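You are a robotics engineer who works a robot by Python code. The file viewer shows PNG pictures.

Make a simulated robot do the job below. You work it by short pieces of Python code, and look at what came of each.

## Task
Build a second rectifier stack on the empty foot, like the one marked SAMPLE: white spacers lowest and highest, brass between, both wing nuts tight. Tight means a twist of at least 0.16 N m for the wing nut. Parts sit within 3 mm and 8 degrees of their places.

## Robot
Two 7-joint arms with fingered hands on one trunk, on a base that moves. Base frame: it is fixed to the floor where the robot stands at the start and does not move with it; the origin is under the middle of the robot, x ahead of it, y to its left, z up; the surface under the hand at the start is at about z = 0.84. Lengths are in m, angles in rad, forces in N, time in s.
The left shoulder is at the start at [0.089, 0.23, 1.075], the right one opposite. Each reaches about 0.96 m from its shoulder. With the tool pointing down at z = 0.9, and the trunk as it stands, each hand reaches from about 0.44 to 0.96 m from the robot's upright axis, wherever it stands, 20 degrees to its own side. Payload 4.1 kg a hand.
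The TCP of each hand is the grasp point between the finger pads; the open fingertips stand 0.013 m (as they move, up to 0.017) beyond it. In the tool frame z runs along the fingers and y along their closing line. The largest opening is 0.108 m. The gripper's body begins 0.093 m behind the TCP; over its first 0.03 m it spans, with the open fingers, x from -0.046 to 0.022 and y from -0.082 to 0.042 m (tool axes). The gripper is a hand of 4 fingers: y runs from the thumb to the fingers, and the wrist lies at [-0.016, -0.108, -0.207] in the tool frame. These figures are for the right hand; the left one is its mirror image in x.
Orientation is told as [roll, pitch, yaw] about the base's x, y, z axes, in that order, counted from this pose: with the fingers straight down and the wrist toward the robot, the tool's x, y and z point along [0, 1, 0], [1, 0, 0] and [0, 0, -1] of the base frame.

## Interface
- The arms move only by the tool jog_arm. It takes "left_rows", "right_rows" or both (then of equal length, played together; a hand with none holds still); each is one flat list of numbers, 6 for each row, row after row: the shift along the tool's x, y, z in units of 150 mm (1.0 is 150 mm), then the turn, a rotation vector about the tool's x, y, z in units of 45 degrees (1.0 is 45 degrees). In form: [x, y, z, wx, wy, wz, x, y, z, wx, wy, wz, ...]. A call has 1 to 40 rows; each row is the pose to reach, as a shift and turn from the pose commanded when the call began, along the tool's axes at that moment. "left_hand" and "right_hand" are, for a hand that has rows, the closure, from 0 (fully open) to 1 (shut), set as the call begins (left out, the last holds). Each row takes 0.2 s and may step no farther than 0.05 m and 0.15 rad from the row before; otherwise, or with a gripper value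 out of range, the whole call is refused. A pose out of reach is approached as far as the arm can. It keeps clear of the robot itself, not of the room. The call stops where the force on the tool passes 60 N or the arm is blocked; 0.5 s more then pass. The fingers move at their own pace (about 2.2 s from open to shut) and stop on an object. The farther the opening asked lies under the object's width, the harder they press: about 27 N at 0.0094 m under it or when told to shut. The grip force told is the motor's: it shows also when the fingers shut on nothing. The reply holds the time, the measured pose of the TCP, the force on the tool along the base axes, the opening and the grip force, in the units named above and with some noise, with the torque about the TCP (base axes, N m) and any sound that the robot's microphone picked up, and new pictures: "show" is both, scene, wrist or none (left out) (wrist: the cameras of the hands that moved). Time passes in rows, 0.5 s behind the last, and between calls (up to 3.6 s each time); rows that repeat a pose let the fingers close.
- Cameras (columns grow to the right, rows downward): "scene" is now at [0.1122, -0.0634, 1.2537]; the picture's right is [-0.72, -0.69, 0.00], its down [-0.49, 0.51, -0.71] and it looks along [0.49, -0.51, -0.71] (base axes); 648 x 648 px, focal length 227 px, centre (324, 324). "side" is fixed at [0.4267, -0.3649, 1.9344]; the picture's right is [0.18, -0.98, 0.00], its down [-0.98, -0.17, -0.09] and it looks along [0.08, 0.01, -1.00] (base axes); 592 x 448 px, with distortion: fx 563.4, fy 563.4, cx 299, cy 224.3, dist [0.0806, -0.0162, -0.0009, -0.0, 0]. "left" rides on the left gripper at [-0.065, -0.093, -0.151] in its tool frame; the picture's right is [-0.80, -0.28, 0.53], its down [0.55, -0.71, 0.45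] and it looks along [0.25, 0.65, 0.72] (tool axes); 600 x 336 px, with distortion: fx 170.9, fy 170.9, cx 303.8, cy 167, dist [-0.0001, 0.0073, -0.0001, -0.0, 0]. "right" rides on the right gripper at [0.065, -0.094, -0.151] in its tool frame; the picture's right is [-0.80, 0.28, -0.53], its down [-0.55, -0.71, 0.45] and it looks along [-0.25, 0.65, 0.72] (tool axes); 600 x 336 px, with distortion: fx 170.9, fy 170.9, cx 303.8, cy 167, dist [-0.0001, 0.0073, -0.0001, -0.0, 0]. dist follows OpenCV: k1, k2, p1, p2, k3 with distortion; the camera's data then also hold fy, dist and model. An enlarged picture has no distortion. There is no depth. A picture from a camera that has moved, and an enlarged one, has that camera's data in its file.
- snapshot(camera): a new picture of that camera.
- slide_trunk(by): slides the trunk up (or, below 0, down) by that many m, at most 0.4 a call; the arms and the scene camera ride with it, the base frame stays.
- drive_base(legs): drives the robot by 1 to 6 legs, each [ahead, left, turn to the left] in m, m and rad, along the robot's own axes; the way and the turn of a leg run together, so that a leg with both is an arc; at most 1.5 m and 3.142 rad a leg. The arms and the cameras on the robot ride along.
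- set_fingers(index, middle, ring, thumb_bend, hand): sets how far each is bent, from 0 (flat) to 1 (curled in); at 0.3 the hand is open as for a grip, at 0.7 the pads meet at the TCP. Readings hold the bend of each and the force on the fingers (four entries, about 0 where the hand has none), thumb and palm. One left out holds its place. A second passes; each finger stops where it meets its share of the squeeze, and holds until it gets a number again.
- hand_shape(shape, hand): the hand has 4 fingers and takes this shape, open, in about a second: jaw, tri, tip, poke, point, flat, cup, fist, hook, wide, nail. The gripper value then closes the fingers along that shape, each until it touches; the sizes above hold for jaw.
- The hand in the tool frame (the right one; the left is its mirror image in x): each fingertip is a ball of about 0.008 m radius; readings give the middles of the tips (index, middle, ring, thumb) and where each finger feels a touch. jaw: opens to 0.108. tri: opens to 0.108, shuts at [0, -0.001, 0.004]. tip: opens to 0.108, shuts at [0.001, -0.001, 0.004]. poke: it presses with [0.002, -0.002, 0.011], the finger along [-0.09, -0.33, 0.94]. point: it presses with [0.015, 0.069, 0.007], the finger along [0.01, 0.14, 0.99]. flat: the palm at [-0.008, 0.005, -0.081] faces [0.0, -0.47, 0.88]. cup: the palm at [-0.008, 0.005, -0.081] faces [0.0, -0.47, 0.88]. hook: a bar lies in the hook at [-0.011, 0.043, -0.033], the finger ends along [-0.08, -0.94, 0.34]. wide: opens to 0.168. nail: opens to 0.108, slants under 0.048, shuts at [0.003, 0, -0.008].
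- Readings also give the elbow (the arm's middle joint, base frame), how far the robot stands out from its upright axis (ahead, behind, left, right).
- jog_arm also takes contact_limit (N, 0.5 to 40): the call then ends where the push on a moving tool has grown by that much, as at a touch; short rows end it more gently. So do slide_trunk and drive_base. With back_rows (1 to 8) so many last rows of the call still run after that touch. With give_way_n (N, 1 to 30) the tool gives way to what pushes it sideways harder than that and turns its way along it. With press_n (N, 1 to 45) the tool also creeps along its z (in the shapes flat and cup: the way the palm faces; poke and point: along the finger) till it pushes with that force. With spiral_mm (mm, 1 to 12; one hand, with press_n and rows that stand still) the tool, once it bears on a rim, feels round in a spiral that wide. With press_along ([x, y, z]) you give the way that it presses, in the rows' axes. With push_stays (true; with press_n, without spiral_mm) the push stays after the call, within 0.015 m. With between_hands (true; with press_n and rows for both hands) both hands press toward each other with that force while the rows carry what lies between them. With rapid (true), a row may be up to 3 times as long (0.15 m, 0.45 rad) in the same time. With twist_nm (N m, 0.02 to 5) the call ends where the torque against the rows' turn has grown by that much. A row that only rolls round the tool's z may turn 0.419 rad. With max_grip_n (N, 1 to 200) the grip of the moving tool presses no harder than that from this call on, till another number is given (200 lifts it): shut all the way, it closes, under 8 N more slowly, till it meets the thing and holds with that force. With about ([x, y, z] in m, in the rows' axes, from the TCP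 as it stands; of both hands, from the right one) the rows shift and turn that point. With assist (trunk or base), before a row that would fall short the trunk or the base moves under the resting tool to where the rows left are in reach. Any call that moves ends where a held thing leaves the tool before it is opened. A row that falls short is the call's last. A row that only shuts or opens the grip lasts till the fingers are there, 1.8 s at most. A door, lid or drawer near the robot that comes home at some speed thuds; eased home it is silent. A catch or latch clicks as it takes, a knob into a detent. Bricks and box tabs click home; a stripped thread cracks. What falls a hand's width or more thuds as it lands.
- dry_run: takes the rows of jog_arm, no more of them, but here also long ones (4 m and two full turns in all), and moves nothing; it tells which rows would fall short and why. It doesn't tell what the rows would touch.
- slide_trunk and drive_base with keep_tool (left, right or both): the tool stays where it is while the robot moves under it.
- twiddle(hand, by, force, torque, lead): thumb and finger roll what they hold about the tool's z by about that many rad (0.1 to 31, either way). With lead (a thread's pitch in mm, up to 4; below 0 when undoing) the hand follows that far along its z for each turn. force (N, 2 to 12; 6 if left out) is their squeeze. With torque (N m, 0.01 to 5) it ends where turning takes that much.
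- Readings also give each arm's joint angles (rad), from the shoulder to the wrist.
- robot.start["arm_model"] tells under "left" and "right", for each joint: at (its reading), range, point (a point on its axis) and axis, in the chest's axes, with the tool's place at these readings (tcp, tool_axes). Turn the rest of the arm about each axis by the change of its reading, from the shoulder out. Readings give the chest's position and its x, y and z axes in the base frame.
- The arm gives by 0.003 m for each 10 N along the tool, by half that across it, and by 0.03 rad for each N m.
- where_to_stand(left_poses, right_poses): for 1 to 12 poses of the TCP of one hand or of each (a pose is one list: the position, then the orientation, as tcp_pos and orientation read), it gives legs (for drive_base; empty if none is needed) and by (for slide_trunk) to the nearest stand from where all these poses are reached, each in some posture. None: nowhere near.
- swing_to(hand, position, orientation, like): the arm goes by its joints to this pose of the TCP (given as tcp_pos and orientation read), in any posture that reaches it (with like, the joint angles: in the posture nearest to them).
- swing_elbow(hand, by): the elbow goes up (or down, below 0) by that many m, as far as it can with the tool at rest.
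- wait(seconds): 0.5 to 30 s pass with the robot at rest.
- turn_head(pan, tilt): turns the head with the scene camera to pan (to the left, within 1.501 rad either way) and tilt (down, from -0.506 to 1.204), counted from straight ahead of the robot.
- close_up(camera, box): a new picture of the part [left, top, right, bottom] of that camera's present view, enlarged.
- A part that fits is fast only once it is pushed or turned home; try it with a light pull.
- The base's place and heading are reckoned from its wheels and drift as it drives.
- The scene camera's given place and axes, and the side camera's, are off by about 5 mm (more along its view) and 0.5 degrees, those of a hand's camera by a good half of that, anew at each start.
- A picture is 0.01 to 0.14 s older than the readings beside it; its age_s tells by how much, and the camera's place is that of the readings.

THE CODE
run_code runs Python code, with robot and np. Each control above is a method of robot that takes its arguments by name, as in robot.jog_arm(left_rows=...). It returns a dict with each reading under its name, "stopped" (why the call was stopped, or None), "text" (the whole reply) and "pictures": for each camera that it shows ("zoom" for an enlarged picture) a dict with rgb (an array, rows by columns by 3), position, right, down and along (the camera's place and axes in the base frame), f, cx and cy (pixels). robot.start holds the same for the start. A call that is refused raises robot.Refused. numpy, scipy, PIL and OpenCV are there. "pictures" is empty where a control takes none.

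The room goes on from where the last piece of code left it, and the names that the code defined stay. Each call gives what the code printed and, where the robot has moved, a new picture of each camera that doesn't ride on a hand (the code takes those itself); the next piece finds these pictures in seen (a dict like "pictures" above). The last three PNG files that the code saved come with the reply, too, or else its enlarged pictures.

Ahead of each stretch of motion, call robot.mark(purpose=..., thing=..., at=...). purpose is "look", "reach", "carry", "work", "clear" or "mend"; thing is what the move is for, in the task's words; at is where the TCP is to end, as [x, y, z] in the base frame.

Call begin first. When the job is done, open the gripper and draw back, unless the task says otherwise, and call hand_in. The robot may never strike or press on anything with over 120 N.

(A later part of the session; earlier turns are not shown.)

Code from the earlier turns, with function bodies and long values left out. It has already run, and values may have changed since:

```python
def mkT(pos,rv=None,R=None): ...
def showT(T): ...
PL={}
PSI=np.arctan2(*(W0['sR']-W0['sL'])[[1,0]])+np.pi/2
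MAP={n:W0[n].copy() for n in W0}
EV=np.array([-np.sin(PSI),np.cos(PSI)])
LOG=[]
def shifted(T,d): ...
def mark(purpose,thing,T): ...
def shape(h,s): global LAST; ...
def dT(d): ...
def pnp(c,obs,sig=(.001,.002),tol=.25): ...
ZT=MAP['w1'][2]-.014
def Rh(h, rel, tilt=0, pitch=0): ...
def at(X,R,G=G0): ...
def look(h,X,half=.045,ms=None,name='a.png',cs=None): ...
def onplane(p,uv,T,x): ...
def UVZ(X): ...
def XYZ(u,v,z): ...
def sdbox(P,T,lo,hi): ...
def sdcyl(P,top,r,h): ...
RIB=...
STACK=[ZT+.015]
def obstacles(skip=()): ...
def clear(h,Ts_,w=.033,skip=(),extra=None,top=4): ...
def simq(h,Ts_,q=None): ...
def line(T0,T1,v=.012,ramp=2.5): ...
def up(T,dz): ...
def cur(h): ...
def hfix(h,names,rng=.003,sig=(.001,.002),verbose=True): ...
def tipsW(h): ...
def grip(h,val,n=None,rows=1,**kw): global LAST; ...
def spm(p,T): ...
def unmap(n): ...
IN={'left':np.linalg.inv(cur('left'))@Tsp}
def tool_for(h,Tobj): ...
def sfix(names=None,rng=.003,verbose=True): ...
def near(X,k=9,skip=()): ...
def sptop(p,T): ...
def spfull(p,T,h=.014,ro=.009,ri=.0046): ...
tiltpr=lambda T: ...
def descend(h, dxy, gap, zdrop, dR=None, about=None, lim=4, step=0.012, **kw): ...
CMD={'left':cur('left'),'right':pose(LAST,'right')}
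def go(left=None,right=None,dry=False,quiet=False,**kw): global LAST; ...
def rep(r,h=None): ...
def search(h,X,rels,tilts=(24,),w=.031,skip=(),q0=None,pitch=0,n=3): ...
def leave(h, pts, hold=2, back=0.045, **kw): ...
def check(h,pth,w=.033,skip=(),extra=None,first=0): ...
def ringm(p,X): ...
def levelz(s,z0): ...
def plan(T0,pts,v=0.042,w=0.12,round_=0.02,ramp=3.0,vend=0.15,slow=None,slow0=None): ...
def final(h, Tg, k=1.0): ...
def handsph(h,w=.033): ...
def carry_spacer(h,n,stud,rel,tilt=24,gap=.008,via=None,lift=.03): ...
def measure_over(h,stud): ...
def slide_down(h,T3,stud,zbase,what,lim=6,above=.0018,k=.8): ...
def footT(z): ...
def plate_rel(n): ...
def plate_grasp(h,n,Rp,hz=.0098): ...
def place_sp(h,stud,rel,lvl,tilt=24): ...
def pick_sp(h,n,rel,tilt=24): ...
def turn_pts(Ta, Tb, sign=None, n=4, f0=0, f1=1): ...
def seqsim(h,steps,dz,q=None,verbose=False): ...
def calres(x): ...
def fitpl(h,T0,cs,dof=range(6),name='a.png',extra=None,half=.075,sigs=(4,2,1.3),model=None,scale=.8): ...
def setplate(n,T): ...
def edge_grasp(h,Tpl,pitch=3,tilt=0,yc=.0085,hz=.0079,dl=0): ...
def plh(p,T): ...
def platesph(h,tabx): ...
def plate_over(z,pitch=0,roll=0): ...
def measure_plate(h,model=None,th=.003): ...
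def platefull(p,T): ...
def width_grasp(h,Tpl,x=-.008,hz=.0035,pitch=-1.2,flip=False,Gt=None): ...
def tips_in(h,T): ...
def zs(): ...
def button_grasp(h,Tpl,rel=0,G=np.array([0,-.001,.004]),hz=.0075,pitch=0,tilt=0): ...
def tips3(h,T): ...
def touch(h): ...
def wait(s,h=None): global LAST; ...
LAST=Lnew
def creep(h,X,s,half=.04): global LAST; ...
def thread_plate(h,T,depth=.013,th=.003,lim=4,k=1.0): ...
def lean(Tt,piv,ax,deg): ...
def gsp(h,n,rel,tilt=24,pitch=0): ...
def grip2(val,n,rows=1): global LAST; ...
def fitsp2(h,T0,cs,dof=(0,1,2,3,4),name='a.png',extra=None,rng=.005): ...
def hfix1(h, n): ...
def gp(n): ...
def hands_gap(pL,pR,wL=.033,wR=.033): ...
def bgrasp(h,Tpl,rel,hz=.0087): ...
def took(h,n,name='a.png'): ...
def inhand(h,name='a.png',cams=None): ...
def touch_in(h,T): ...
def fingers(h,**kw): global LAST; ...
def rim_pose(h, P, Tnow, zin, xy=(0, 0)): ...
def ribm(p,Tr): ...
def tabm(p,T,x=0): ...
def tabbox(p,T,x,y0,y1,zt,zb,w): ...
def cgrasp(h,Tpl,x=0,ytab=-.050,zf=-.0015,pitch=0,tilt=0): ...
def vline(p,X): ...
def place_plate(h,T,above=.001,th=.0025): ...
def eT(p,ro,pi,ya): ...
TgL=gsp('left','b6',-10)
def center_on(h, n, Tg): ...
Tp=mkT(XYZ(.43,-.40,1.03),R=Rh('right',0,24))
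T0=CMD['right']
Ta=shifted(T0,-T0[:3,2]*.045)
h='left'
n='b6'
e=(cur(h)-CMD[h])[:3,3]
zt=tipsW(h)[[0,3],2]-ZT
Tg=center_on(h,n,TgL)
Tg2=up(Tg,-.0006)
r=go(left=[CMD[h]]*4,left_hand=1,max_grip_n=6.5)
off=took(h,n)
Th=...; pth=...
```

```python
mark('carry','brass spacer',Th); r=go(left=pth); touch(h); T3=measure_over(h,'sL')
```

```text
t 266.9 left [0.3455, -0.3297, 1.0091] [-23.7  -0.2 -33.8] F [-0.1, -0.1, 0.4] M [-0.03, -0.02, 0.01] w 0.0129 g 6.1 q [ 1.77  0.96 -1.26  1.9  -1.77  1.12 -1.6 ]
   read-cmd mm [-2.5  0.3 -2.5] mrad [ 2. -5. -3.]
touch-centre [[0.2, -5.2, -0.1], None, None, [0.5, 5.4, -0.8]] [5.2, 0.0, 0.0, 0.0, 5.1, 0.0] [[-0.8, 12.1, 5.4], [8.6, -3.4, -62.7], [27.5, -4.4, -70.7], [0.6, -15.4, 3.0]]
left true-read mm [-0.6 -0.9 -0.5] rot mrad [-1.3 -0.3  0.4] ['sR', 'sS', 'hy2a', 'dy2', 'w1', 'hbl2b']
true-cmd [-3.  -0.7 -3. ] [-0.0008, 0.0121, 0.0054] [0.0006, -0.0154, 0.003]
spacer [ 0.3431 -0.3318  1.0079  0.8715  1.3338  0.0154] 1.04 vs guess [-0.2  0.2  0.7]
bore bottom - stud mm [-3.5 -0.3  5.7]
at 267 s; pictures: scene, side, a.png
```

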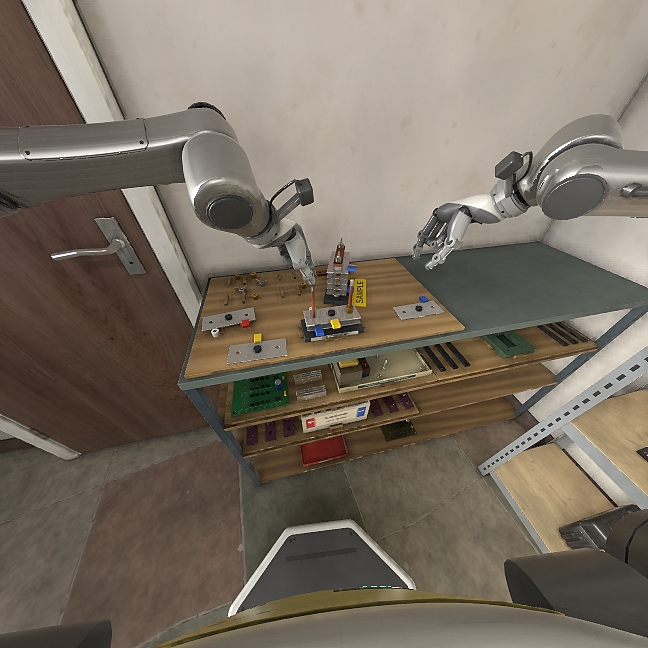

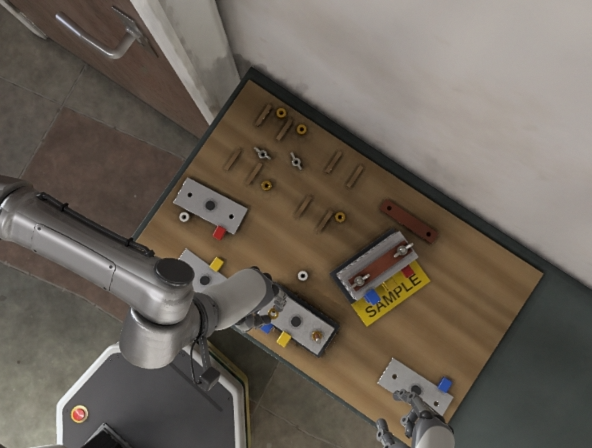

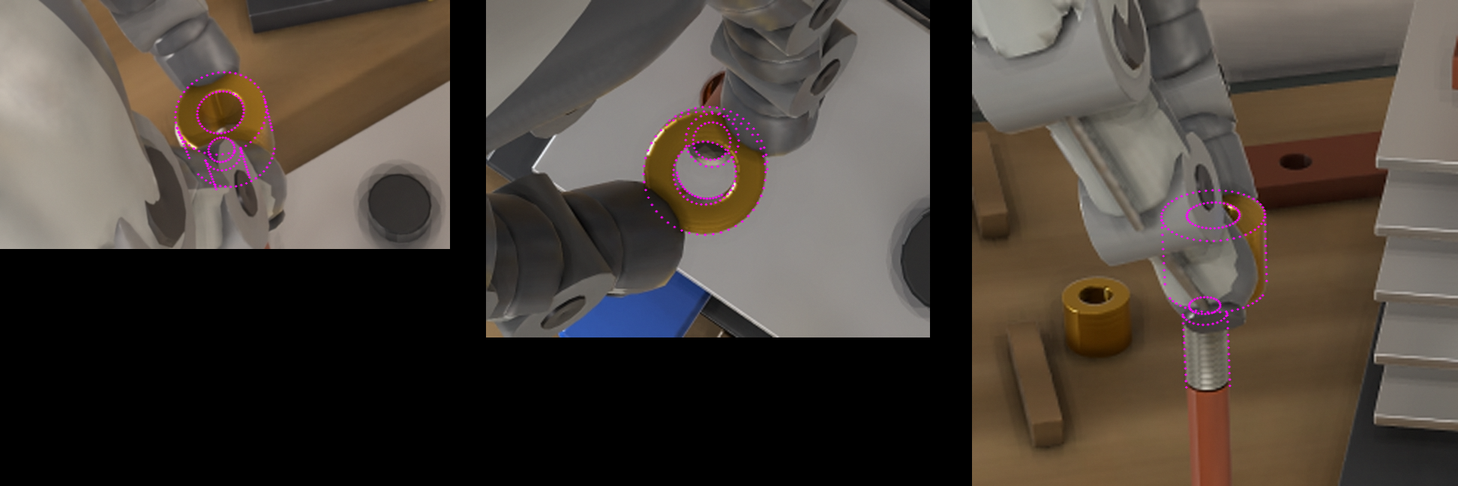

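```python
r,pth=slide_down(h,T3,'sL',STACK[-1],'brass spacer',above=.003,k=.9); print(r['stopped'],np.round(pth[-1][:3,3],4)); touch(h)
look(h,MAP['sL']-[0,0,.08],.05)
```

```text
t 271.5 left [0.3496, -0.3297, 0.9144] [-23.7  -0.2 -33.8] F [-0.1, -1.3, -0.3] M [0.01, 0.01, 0.03] w 0.013 g 6.7 q [ 1.64  0.92 -1.33  1.97 -1.98  1.04 -1.48]
   read-cmd mm [-1.5 -0.  -3.7] mrad [ 2. -5. -3.]
None [ 0.3511 -0.3297  0.9181]
touch-centre [[-0.1, -4.6, 0.5], None, None, [0.3, 5.0, -0.4]] [5.6, 0.1, 0.0, 0.1, 5.5, 0.0] [[-0.9, 11.2, 3.8], [8.6, -3.4, -62.7], [27.5, -4.4, -70.7], [0.6, -15.4, 3.0]]
at 272 s; pictures: scene, side, a.png
```

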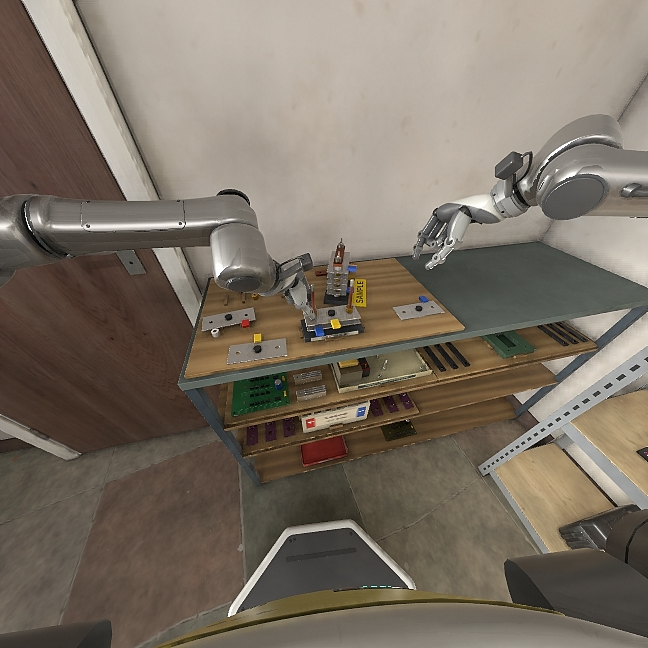

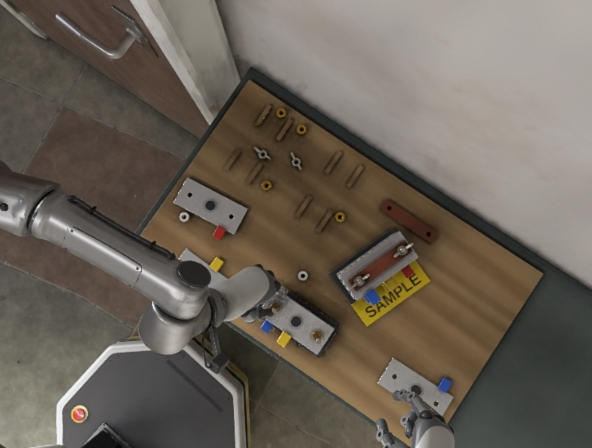

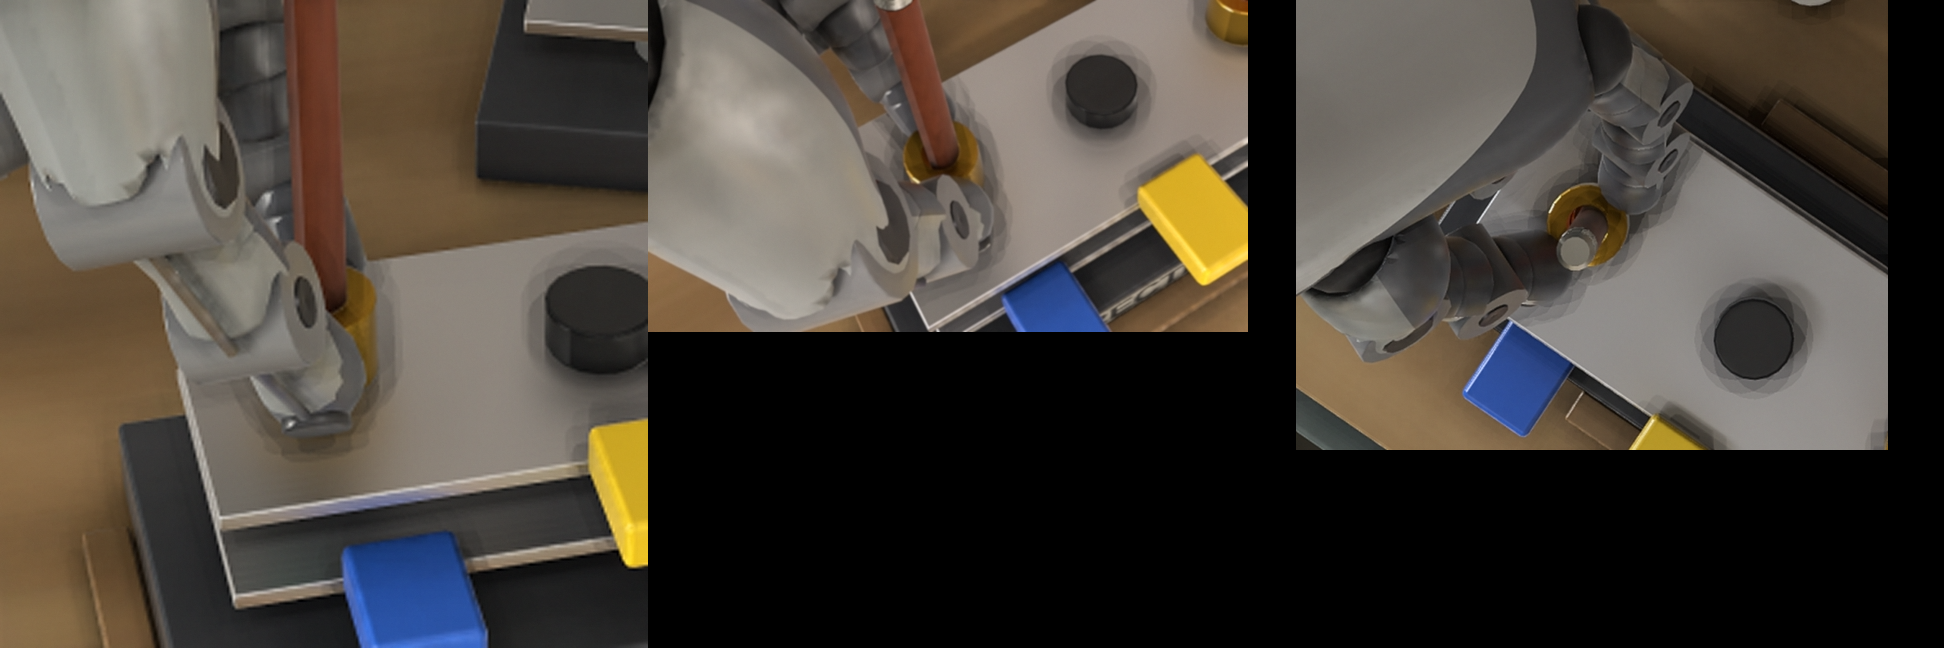

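```python
sfix(verbose=False)
T=fitpl('left',PL['red'],['scene','side'],model=platefull,scale=1,sigs=(3,1.3),dof=(0,1,5)); 
Ti=np.linalg.inv(T)
for X in RIB[-2:]: print('rib in plate',np.round((Ti@np.r_[X,1])[:3]*1e3,1))
print('w1 in plate',np.round((Ti@np.r_[MAP['w1'],1])[:3]*1e3,1), 'b4',np.round((Ti@np.r_[MAP['b4'],1])[:3]*1e3,1))
for L in LOG:
    if L.get('left_shape')=='tri' or L.get('right_shape')=='tri':
        hh='left' if L.get('left_shape')=='tri' else 'right'
        print(hh,round(L['time'],1) if 'time' in L else '',L[hh+'_width'],np.round(np.array(L[hh+'_fingertips'])*1e3,1).tolist(),L[hh+'_finger forces'])
```

```text
plate [   0.5111   -0.1706    0.8606    0.1894    0.1671 -107.1408] 2.14 vs guess [-1.9  0.6  0. ]
rib in plate [-13.3  -2.6  -2.8]
rib in plate [34.4 -6.  -2.6]
w1 in plate [-33.9 -42.4   3.5] b4 [77.1 84.3  3.4]
right 112.3 0.0238 [[9.0, 20.2, 5.1], [-10.6, 19.5, 3.8], [-28.0, -6.7, -60.0], [-0.3, -22.9, 3.6]] [0.0, 0.0, 0.1, 0.1, 0.1, 0.0]
right 113.9 0.0239 [[9.0, 20.2, 5.1], [-10.6, 19.5, 3.8], [-28.0, -6.7, -60.0], [-0.9, -20.6, 3.1]] [1.0, 0.1, 0.0, 0.0, 1.6, 0.0]
right 114.6 0.0094 [[9.2, 13.7, 5.0], [-9.8, 13.1, 4.7], [-28.0, -6.7, -60.0], [-0.2, -15.8, 3.0]] [3.5, 0.5, 0.0, 0.1, 2.8, 0.0]
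right 115.4 0.0078 [[10.1, 9.5, 5.2], [-9.2, 11.5, 4.3], [-26.9, -6.4, -64.3], [0.5, -14.8, 2.6]] [6.2, 5.7, 0.0, 0.0, 12.3, 0.0]
right 116.5 0.0062 [[8.6, 5.8, 3.6], [-9.0, 9.9, 3.9], [-27.1, -4.9, -70.7], [1.4, -7.9, 1.7]] [2.3, 3.5, 0.0, 0.0, 5.6, 0.0]
right 117.0 0.0062 [[8.4, 5.8, 3.4], [-9.0, 9.9, 3.9], [-27.1, -4.9, -70.7], [1.4, -7.9, 1.7]] [2.0, 2.6, 0.0, 0.0, 4.0, 0.0]
right 118.0 0.0062 [[8.4, 5.8, 3.4], [-9.0, 9.9, 3.9], [-27.1, -4.9, -70.7], [1.4, -7.9, 1.7]] [2.1, 2.5, 0.0, 0.0, 3.9, 0.0]
right 121.5 0.0054 [[9.1, 6.3, 4.3], [-10.2, 8.7, 3.0], [-27.1, -4.9, -70.7], [1.4, -7.3, 2.5]] [3.7, 4.1, 0.0, 0.0, 6.2, 0.0]
right 123.6 0.0063 [[9.1, 6.3, 4.3], [-9.1, 7.7, 2.5], [-27.1, -4.9, -70.7], [0.9, -7.1, 1.2]] [3.8, 4.3, 0.0, 0.1, 6.0, 0.0]
right 127.5 0.0058 [[9.1, 6.3, 4.3], [-9.1, 7.7, 2.5], [-27.1, -4.9, -70.7], [0.4, -7.2, 3.0]] [3.7, 3.8, 0.0, 0.0, 5.9, 0.1]
right 129.2 0.0058 [[9.1, 6.3, 4.3], [-9.1, 7.7, 2.5], [-27.1, -4.9, -70.7], [0.4, -7.2, 3.0]] [3.8, 3.4, 0.1, 0.0, 6.2, 0.0]
right 134.1 0.0001 [[8.4, 4.3, 4.5], [-9.1, 6.7, 4.2], [-27.1, -8.5, -60.3], [1.5, -7.1, 3.3]] [0.1, 0.0, 0.0, 0.0, 0.0, 0.1]
right 138.3 0.0295 [[9.0, 23.2, 4.2], [-8.2, 22.2, 3.2], [-27.1, -8.5, -60.3], [-1.2, -23.9, 3.3]] [0.0, 0.0, 0.1, 0.1, 0.1, 0.1]
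left 163.8 0.1046 [[-8.9, 61.0, 3.5], [8.6, 61.5, 3.5], [26.7, -8.7, -60.2], [7.0, -60.4, 1.6]] [0.0, 0.1, 0.0, 0.0, 0.0, 0.0]
left 167.5 0.1046 [[-8.9, 61.0, 3.5], [8.6, 61.5, 3.5], [26.7, -8.7, -60.2], [7.0, -60.4, 1.6]] [0.0, 0.0, 0.0, 0.1, 0.0, 0.0]
left 172.9 0.1046 [[-8.9, 61.0, 3.5], [8.6, 61.5, 3.5], [26.7, -8.7, -60.2], [7.0, -60.4, 1.6]] [0.1, 0.0, 0.1, 0.1, 0.1, 0.0]
left 179.1 0.0224 [[-9.2, 17.9, 4.5], [8.0, 19.8, 3.9], [26.7, -8.7, -60.2], [1.5, -20.0, 3.0]] [0.0, 0.0, 0.0, 0.0, 0.0, 0.1]
left 181.1 0.0228 [[-9.2, 17.9, 4.5], [8.0, 19.8, 3.9], [26.7, -8.7, -60.2], [1.5, -20.0, 3.0]] [0.1, 0.0, 0.1, 0.0, 0.5, 0.1]
left 183.6 0.0102 [[-10.4, 11.0, 2.9], [10.2, 11.8, 3.9], [27.6, -4.9, -70.2], [-0.2, -11.5, 2.6]] [4.3, 6.4, 0.0, 0.0, 10.2, 0.0]
left 185.2 0.0001 [[-10.1, 6.4, 4.4], [10.2, 5.6, 4.0], [26.8, -7.6, -60.5], [-0.3, -6.7, 2.9]] [0.1, 0.0, 0.0, 0.0, 0.0, 0.0]
left 187.2 0.0241 [[-8.4, 18.5, 4.1], [8.3, 18.9, 4.2], [26.8, -7.6, -60.5], [1.2, -19.6, 2.5]] [0.7, 0.0, 0.0, 0.0, 2.5, 0.1]
left 187.8 0.0124 [[-9.3, 14.2, 4.4], [9.5, 12.5, 3.4], [26.8, -7.6, -60.5], [0.4, -16.1, 2.9]] [1.4, 0.8, 0.1, 0.1, 4.4, 0.0]
left 188.4 0.0117 [[-8.5, 12.3, 3.9], [8.5, 11.4, 4.0], [27.3, -6.3, -61.8], [0.0, -15.2, 2.9]] [2.5, 2.1, 0.0, 0.0, 6.3, 0.1]
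left 189.8 0.0097 [[-8.6, 9.6, 3.2], [9.3, 10.8, 3.1], [27.0, -5.6, -66.9], [-0.9, -9.7, 1.6]] [0.0, 0.8, 0.1, 0.0, 0.9, 0.0]
left 190.8 0.0086 [[-8.6, 9.6, 3.2], [9.5, 10.4, 4.4], [26.5, -4.5, -68.1], [-1.8, -8.4, 1.8]] [0.0, 1.0, 0.0, 0.0, 1.2, 0.0]
left 209.6 0.0223 [[-8.3, 16.7, 3.6], [9.9, 17.1, 3.9], [26.8, -8.1, -60.4], [1.3, -18.6, 2.5]] [0.0, 0.0, 0.0, 0.0, 0.0, 0.0]
left 212.7 0.0223 [[-8.3, 16.7, 3.6], [9.9, 17.1, 3.9], [26.8, -8.1, -60.4], [1.3, -18.6, 2.5]] [0.0, 0.1, 0.0, 0.0, 0.0, 0.0]
left 215.0 0.0223 [[-8.3, 16.7, 3.6], [9.9, 17.1, 3.9], [26.8, -8.1, -60.4], [1.3, -18.6, 2.5]] [0.1, 0.1, 0.0, 0.0, 0.1, 0.0]
left 216.9 0.0223 [[-8.3, 16.7, 3.6], [9.9, 17.1, 3.9], [26.8, -8.1, -60.4], [1.3, -18.6, 2.5]] [0.0, 0.0, 0.0, 0.0, 0.0, 0.0]
left 218.4 0.0223 [[-8.3, 16.7, 3.6], [9.9, 17.1, 3.9], [26.8, -8.1, -60.4], [1.3, -18.6, 2.5]] [0.1, 0.1, 0.0, 0.1, 0.0, 0.1]
left 224.4 0.0223 [[-8.3, 16.7, 3.6], [9.9, 17.1, 3.9], [26.8, -8.1, -60.4], [1.3, -18.6, 2.5]] [0.0, 0.0, 0.1, 0.0, 0.0, 0.1]
left 229.3 0.0223 [[-8.3, 16.7, 3.6], [9.9, 17.1, 3.9], [26.8, -8.1, -60.4], [1.3, -18.6, 2.5]] [0.1, 0.1, 0.0, 0.0, 0.1, 0.0]
left 235.5 0.0224 [[-8.3, 16.7, 3.6], [9.9, 17.1, 3.9], [26.8, -8.1, -60.4], [1.3, -18.6, 2.5]] [0.2, 0.0, 0.1, 0.0, 0.6, 0.0]
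left 238.9 0.0213 [[-8.7, 18.4, 5.1], [8.8, 18.8, 4.1], [26.8, -8.1, -60.4], [1.3, -18.2, 3.0]] [3.2, 1.2, 0.1, 0.0, 0.1, 0.0]
left 241.7 0.0209 [[-8.7, 18.4, 5.1], [8.9, 18.5, 4.9], [26.8, -8.1, -60.4], [0.1, -18.8, 2.6]] [0.0, 0.0, 0.0, 0.0, 0.0, 0.0]
at 272 s; pictures: a.png
```

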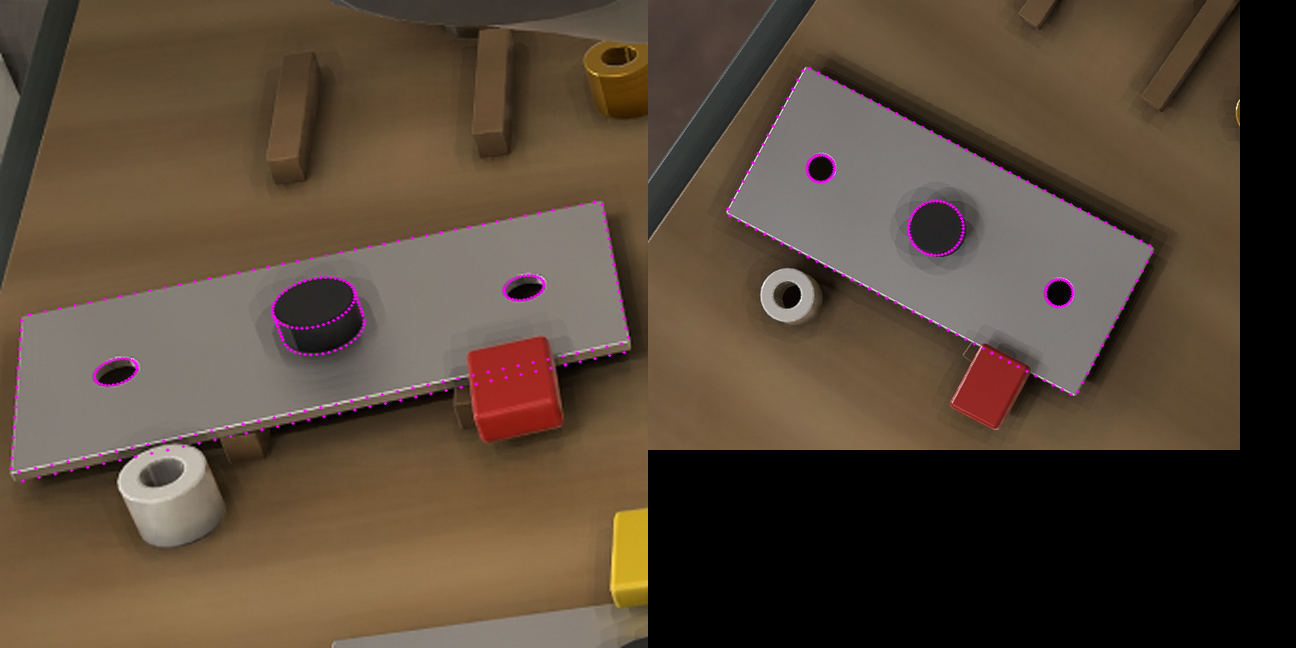

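```python
setplate('red',T)
for L in LOG:
    t=L.get('time',0)
    for hh in('left','right'):
        if L[hh+'_width']>.04 and max(L[hh+'_finger forces'])>.8 or (L[hh+'_shape']=='tri' and .06<L[hh+'_width']<.1):
            print(hh,round(t,1),L[hh+'_shape'],L[hh+'_width'],np.round(np.array(L[hh+'_fingertips'])*1e3,1).tolist(),L[hh+'_finger forces'],np.round(L[hh+'_tcp_pos'],4))
print(len(LOG),LOG[-1].keys())
print([ (round(L['time'],1),L['left_shape'],L['right_shape']) for L in LOG[-40:]])
```

```text
right 99.4 nail 0.0539 [[-0.1, 35.4, -5.1], [-9.1, -3.1, -51.1], [-27.3, -7.4, -60.5], [-1.8, -34.5, -6.1]] [0.3, 0.0, 0.0, 0.0, 3.8, 0.0] [ 0.3046 -0.6246  0.8571]
right 100.5 nail 0.0511 [[0.2, 30.9, -6.0], [-8.9, -4.6, -54.8], [-27.0, -6.7, -64.3], [-1.5, -31.7, -7.1]] [5.5, 0.0, 0.0, 0.1, 5.0, 0.1] [ 0.306  -0.625   0.8563]
right 102.3 nail 0.0503 [[0.0, 30.6, -7.2], [-9.3, -4.1, -56.6], [-27.1, -7.1, -66.1], [-1.5, -31.7, -7.1]] [3.1, 0.0, 0.0, 0.0, 5.4, 0.1] [ 0.3057 -0.6242  0.8788]
right 212.7 tri 0.0888 [[10.4, 53.2, 3.7], [-10.1, 53.0, 4.5], [-26.8, -7.9, -59.8], [-5.7, -53.3, 1.4]] [0.0, 0.1, 0.0, 0.0, 0.0, 0.0] [ 0.5143 -0.3591  0.8795]
right 215.0 tri 0.0884 [[10.4, 53.2, 3.7], [-10.1, 53.0, 4.5], [-26.8, -7.9, -59.8], [-5.7, -53.3, 1.4]] [0.0, 1.0, 0.0, 0.1, 0.0, 0.0] [ 0.5148 -0.3592  0.862 ]
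right 216.9 tri 0.073 [[9.3, 46.0, 4.3], [-8.9, 46.6, 4.0], [-26.9, -5.8, -68.7], [-5.5, -43.9, 2.8]] [4.5, 3.8, 0.0, 0.0, 7.0, 0.0] [ 0.5149 -0.359   0.8621]
right 218.4 tri 0.0755 [[10.5, 46.3, 5.1], [-8.9, 46.5, 4.3], [-26.9, -5.6, -71.8], [-5.5, -43.9, 2.8]] [3.8, 3.4, 0.0, 0.0, 7.1, 0.1] [ 0.5146 -0.3598  0.8879]
right 224.4 tri 0.074 [[10.5, 45.4, 4.0], [-8.9, 46.5, 4.3], [-26.9, -5.6, -71.8], [-5.5, -43.9, 2.8]] [4.0, 3.3, 0.1, 0.0, 7.3, 0.0] [ 0.3175 -0.3665  1.0005]
right 229.3 tri 0.0734 [[10.5, 45.4, 4.0], [-8.9, 46.5, 4.3], [-26.9, -5.6, -71.8], [-5.5, -43.9, 2.8]] [3.8, 3.1, 0.0, 0.1, 7.0, 0.1] [ 0.3169 -0.3653  0.9009]
right 235.5 tri 0.0843 [[10.7, 49.4, 4.1], [-9.6, 50.1, 3.8], [-27.2, -8.0, -59.7], [-6.5, -50.0, 2.9]] [0.0, 0.0, 0.0, 0.0, 0.0, 0.1] [ 0.47   -0.751   0.9303]
92 dict_keys(['stopped', 'text', 'time', 'left_tcp_pos', 'left_orientation', 'left_force', 'left_torque', 'left_width', 'left_finger_force', 'left_shape', 'left_bend', 'left_finger forces', 'left_fingertips', 'left_touch', 'left_joint angles', 'left_elbow', 'right_tcp_pos', 'right_orientation', 'right_force', 'right_torque', 'right_width', 'right_finger_force', 'right_shape', 'right_bend', 'right_finger forces', 'right_fingertips', 'right_joint angles', 'right_elbow', "left joints allow a turn about the tool's z of", 'trunk travel left (down, up)', 'robot x, y, heading', 'stands out', 'chest position', 'chest axes', 'head pan, tilt', 'stops so far'])
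[(163.8, 'tri', 'tip'), (167.5, 'tri', 'tip'), (172.9, 'tri', 'tip'), (179.1, 'tri', 'tip'), (181.1, 'tri', 'tip'), (183.6, 'tri', 'tip'), (185.2, 'tri', 'tip'), (187.2, 'tri', 'tip'), (187.8, 'tri', 'tip'), (188.4, 'tri', 'tip'), (189.8, 'tri', 'tip'), (190.8, 'tri', 'tip'), (191.6, 'fingers', 'tip'), (192.3, 'fingers', 'tip'), (194.0, 'fingers', 'tip'), (195.1, 'fingers', 'tip'), (197.0, 'fingers', 'tip'), (197.6, 'fingers', 'tip'), (198.5, 'fingers', 'tip'), (199.8, 'fingers', 'tip'), (203.5, 'fingers', 'tip'), (209.6, 'tri', 'tip'), (212.7, 'tri', 'tri'), (215.0, 'tri', 'tri'), (216.9, 'tri', 'tri'), (218.4, 'tri', 'tri'), (224.4, 'tri', 'tri'), (229.3, 'tri', 'tri'), (235.5, 'tri', 'tri'), (238.9, 'tri', 'tip'), (241.7, 'tri', 'tip'), (245.0, 'tip', 'tip'), (247.3, 'tip', 'tip'), (252.1, 'tip', 'tip'), (256.8, 'tip', 'tip'), (260.5, 'tip', 'tip'), (261.5, 'tip', 'tip'), (263.4, 'tip', 'tip'), (266.9, 'tip', 'tip'), (271.5, 'tip', 'tip')]
at 272 s; pictures: none, as the robot has not moved
```

```python
h='left'
TgL=cgrasp(h,PL['red'],x=.007,ytab=-.028,zf=-.0015); Thov=up(TgL,.018)
Thc=shifted(Thov,[.002,-.0005,.0025])
T0=CMD[h]; Ta=shifted(T0,-T0[:3,2]*.045); Tb=shifted(T0,-T0[:3,2]*.085)
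pth=plan(T0,[Ta,Tb,up(Thc,.06),Thc],v=.04,slow0=(.015,.015),slow=(.012,.012))
check(h,pth,w=.075,first=2); print(showT(TgL))
mark('clear','brass spacer',Ta); shape(h,'tri')
mark('reach','red plate',Thc); r=go(left=pth,left_hand=.35)
sfix(verbose=False); hfix(h,near(cur(h)[:3,3],12),.003); print('true-cmd',np.round((cur(h)-CMD[h])[:3,3]*1e3,1))
T=fitpl(h,PL['red'],[h,'scene','side'],model=platefull,scale=1,sigs=(3,1.3),dof=(0,1,5))
print('tips in plate',np.round(tips3(h,T)*1e3,1).tolist())
```

```text
left 13 q [ 1.67  1.13 -1.5   1.87 -1.97  1.29 -1.71] margin 0.54(j4) err 0.0000 dq 0.09 elb [0.32 0.35 1.17]
    [('red', (16.3, 20)), ('table', (21.3, 20)), ('ribs', (24.3, 20)), ('w1', (26.0, 20)), ('sL', (33.4, 0))]
[  0.5095  -0.1774   0.8633 179.8106  -0.1671  72.8592]
left tri [0.32, 0.37, 0.96, 0.3] [[-0.0074, 0.0563, 0.0055], [0.0113, 0.0524, 0.0041], [0.027, -0.0074, -0.0613], [0.0071, -0.0577, 0.0033]] 0.1012
t 275.6 left [0.5089, -0.1772, 0.8819] [  0.5   0.  -17.7] F [-1.1, -0.7, -0.6] M [-0.03, -0.04, 0.02] w 0.07 g 0.1 q [ 1.67  1.13 -1.5   1.87 -1.96  1.28 -1.73]
   read-cmd mm [-2.6  0.7 -1.9] mrad [  6.   2. -10.]
left true-read mm [ 1.3 -0.8  0.8] rot mrad [ 0.8  0.9 -2.6] ['dred', 'hredb', 'w1', 'b4', 'b1', 'b2', 'b5']
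true-cmd [-1.3 -0.1 -1.1]
plate [   0.5113   -0.1706    0.8606    0.1894    0.1671 -107.2044] 1.29 vs guess [ 0.2 -0.   0. ]
tips in plate [[16.9, 44.4, 18.2], [-2.0, 43.7, 18.0], [2.0, -42.0, 19.2]]
at 276 s; pictures: scene, side, a.png
```

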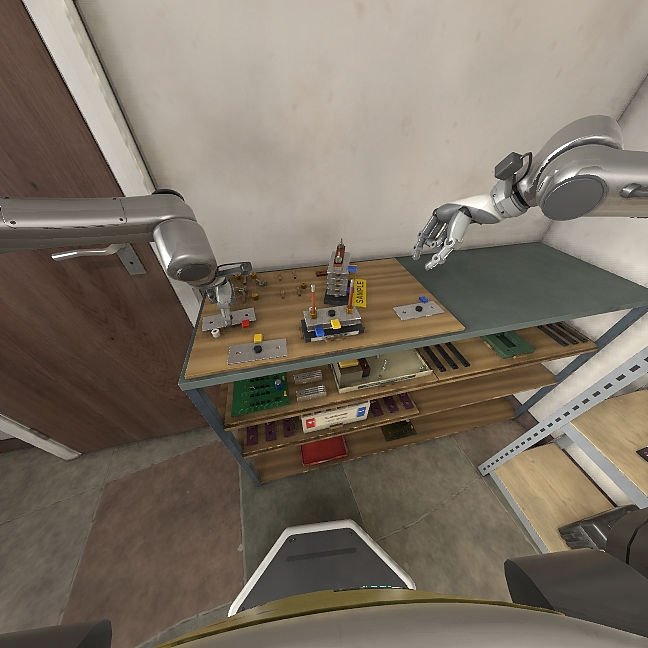

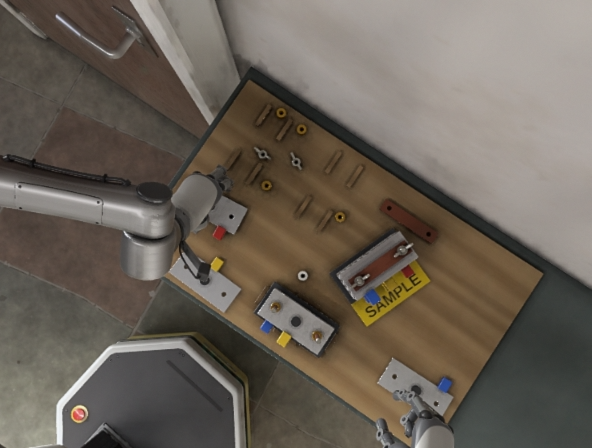

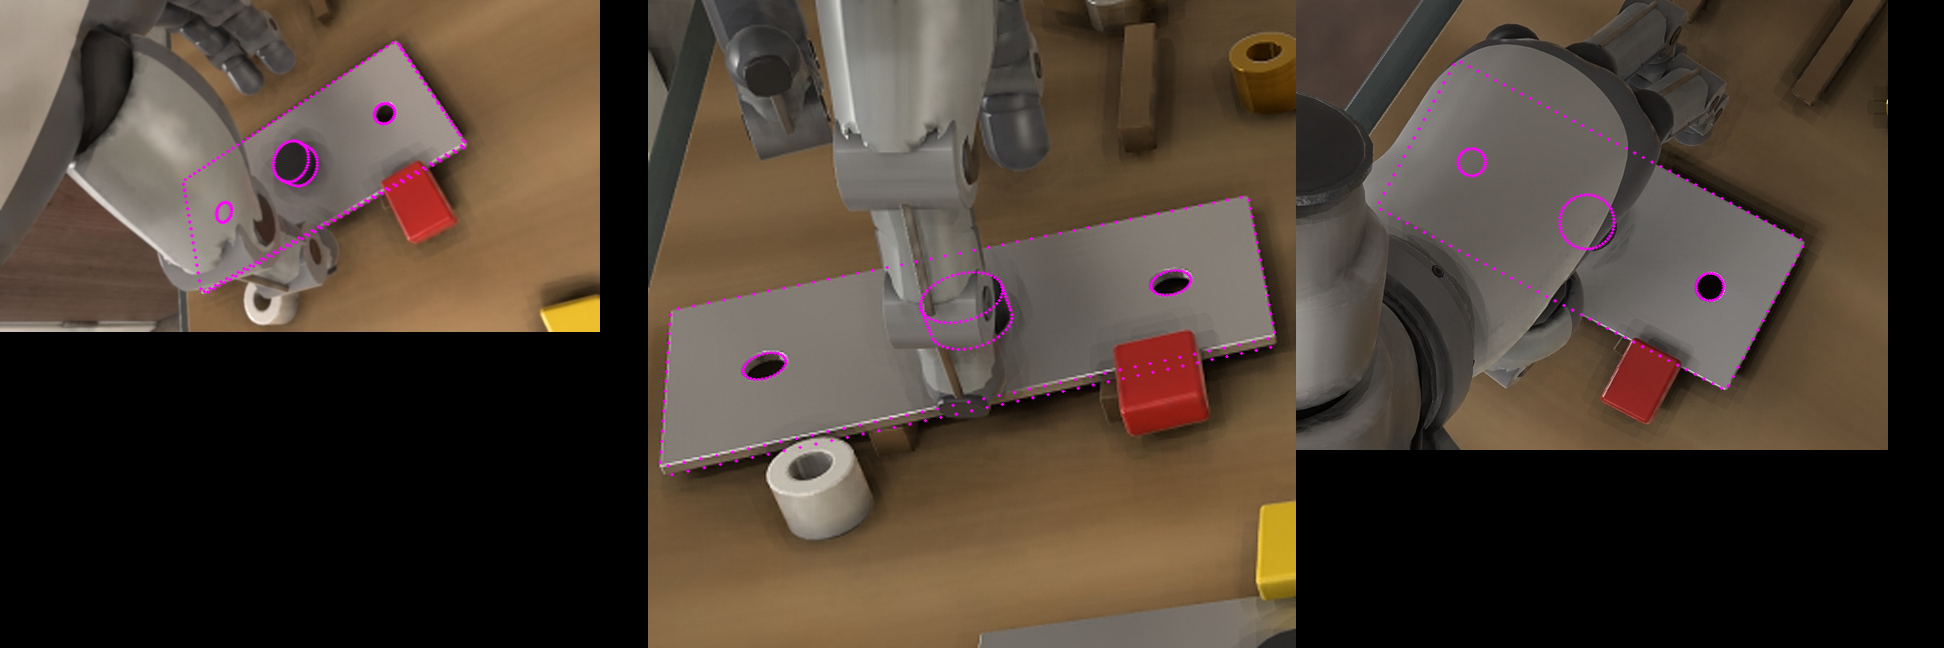

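```python
setplate('red',T)
Tg=shifted(CMD[h],-T[:3,1]*.0013+T[:3,0]*.0005+[0,0,-.0215]); mark('reach','red plate',Tg)
r=go(left=[up(Tg,.014),up(Tg,.008),up(Tg,.004),up(Tg,.002),up(Tg,.001),Tg],contact_limit=2.5); print(r['stopped']); touch(h)
hfix(h,near(cur(h)[:3,3],12),.003); print('tips in plate',np.round(tips3(h,T)*1e3,1).tolist())
ps=look(h,tipsW(h)[3],.03,cs=['scene',h])
```

```text
t 277.6 left [0.5081, -0.1786, 0.8643] [  0.5   0.  -17.7] F [-0.2, -0.2, 0.0] M [-0.02, -0.04, 0.02] w 0.0697 g 0.2 q [ 1.64  1.12 -1.51  1.88 -2.    1.27 -1.7 ]
  STOPPED stopped in row 6 (left hand): the force on the tool changed by as much as was asked; the commanded pose now lies on the row's line, as far along as the tool got
   read-cmd mm [-2.  -0.6  0. ] mrad [  6.   2. -10.]
stopped in row 6 (left hand): the force on the tool changed by as much as was asked; the commanded pose now lies on the row's line, as far along as the tool got
touch-centre [None, [3.2, -1.3, 8.6], None, None] [0.0, 0.3, 0.0, 0.0, 0.0, 0.0] [[-9.8, 43.3, 4.4], [9.3, 43.2, 4.1], [25.9, -7.8, -60.2], [5.0, -43.3, 3.1]]
left true-read mm [-0.1  0.9 -1.1] rot mrad [ 1.2  0.3 -1.7] ['dred', 'hredb', 'b4', 'b1', 'b2', 'b5']
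tips in plate [[17.9, 42.2, -1.9], [-1.2, 42.2, -1.5], [2.4, -44.3, -0.4]]
at 278 s; pictures: scene, side, a.png
```

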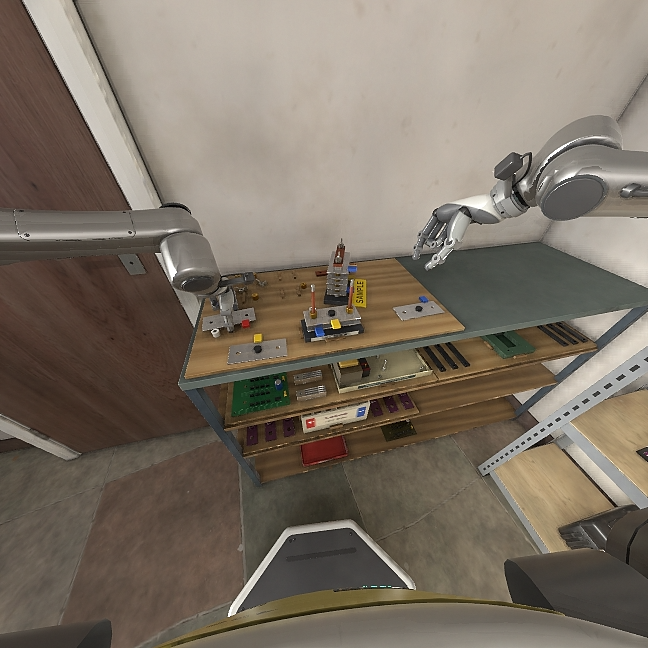

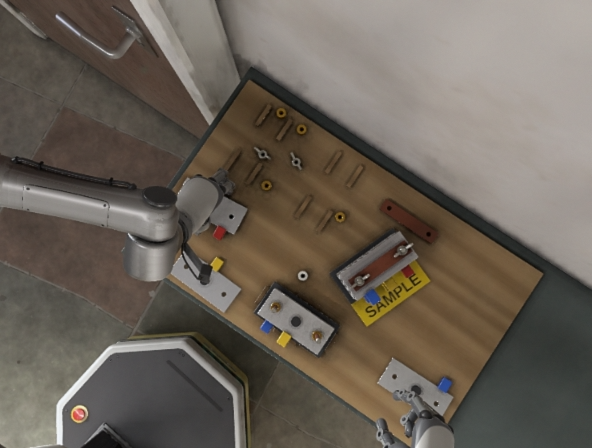

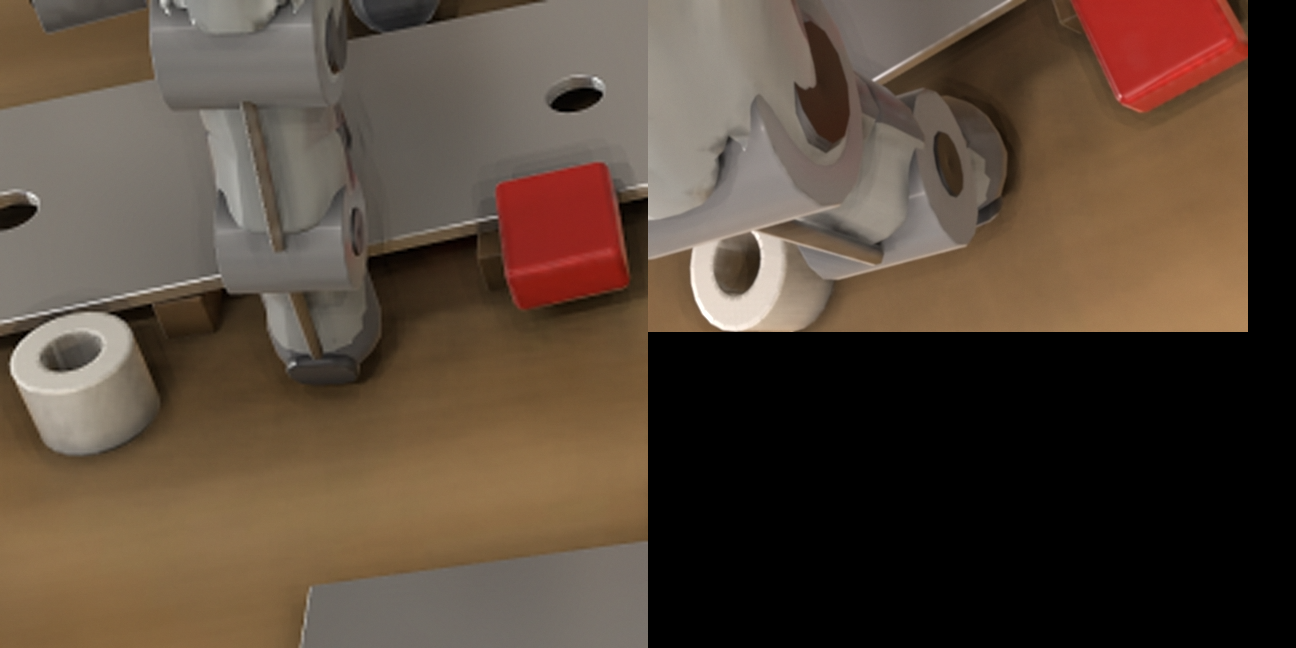

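```python
piv=tipsW(h)[:2].mean(0); Tg=up(lean(CMD[h],piv,T[:3,0],.9),-.0004)
r=go(left=[Tg]*5,left_hand=1,max_grip_n=7); unmap('red'); IN[h]=np.linalg.inv(cur(h))@T
T1=inhand(h,cams=[h,'scene','side']); print(r['left_force'])
```

```text
t 279.0 left [0.5077, -0.1773, 0.8636] [  0.2  -0.9 -17.6] F [-1.2, 1.1, 3.0] M [0.08, 0.11, -0.01] w 0.0524 g 6.6 q [ 1.64  1.12 -1.51  1.89 -2.02  1.27 -1.68]
   read-cmd mm [-2.3  0.7  0.3] mrad [ 2.  3. -8.]
touch-centre [[0.6, -7.5, -0.1], [-0.9, -7.1, 0.7], None, [-2.0, 1.1, 4.2]] [1.2, 1.4, 0.0, 0.0, 4.9, 0.1] [[-9.9, 31.4, 4.1], [9.7, 31.4, 3.7], [25.9, -7.8, -60.2], [3.3, -39.3, 3.3]]
plate [   0.5074   -0.1698    0.8606    0.1241    0.2547 -107.0759] 1.27 vs guess [-4.6  1.7  0.6]
tips in plate [[18.0, 34.8, -1.2], [-1.6, 35.0, -0.9], [4.0, -35.8, -1.4]] IN [  0.0077  -0.0036   0.0023 179.2621  -0.2743 179.3498]
[-1.2, 1.1, 3.0]
at 279 s; pictures: scene, side, a.png
```

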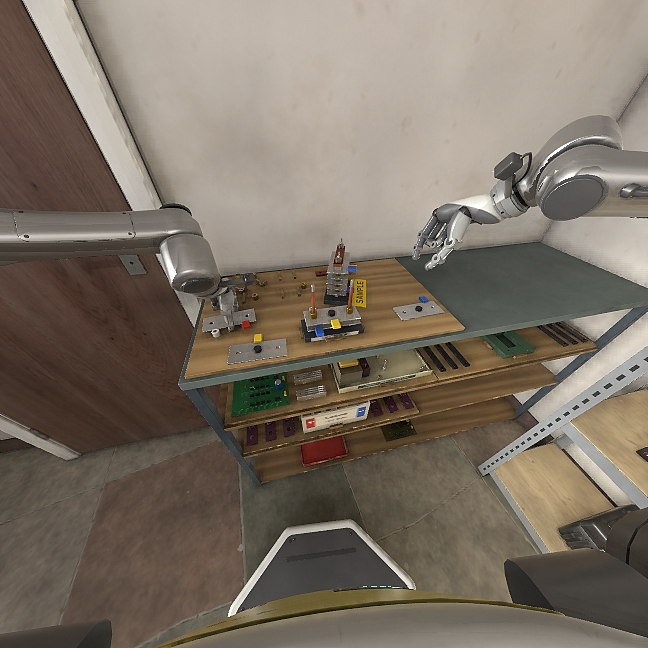

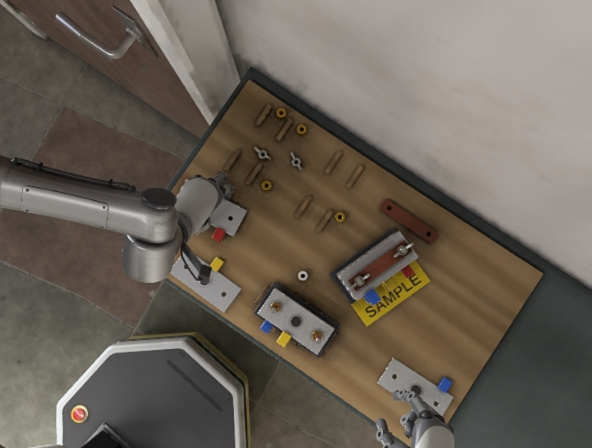

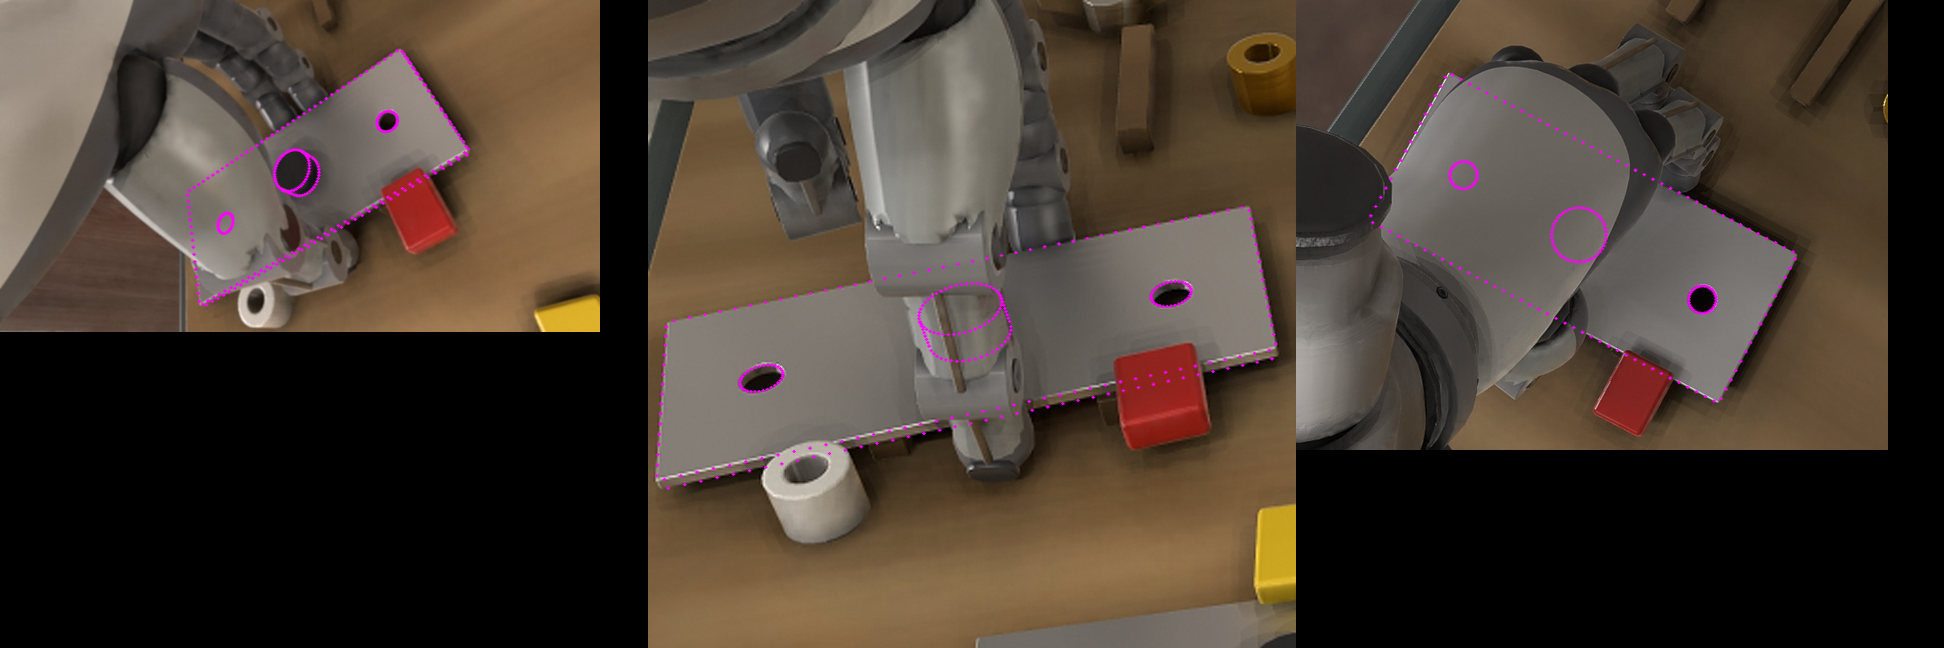

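```python
T0=CMD[h]; d=T1[:3,1]
pth=[shifted(up(T0,z),d*y) for z,y in((.001,0),(.003,.0005),(.008,.0015),(.016,.0025),(.025,.003))]
mark('carry','red plate',pth[-1]); r=go(left=pth); T2=inhand(h,cams=[h,'scene','side'])
```

```text
t 280.5 left [0.5106, -0.1784, 0.8872] [  0.2  -1.1 -17.6] F [0.9, 1.0, -1.1] M [-0.01, 0.0, 0.0] w 0.0508 g 7.5 q [ 1.67  1.14 -1.49  1.88 -1.98  1.28 -1.72]
   read-cmd mm [-2.3  0.5 -1.1] mrad [ 0. -0. -9.]
touch-centre [[-0.1, -4.6, -0.5], [-0.1, -6.5, -0.2], None, [0.2, 5.7, -0.3]] [3.4, 3.6, 0.0, 0.1, 6.7, 0.0] [[-9.5, 29.7, 4.3], [9.3, 30.2, 4.2], [27.4, -5.3, -69.9], [4.1, -38.3, 3.1]]
plate [   0.5106   -0.1696    0.8857    0.7751    0.2188 -107.13  ] 1.17 vs guess [0.2 0.  0.1]
tips in plate [[17.7, 32.9, -1.9], [-1.1, 33.6, -1.8], [3.4, -35.0, -1.0]] IN [  0.0078  -0.0034   0.0022 179.7484  -0.1916 179.4094]
at 280 s; pictures: scene, side, a.png
```

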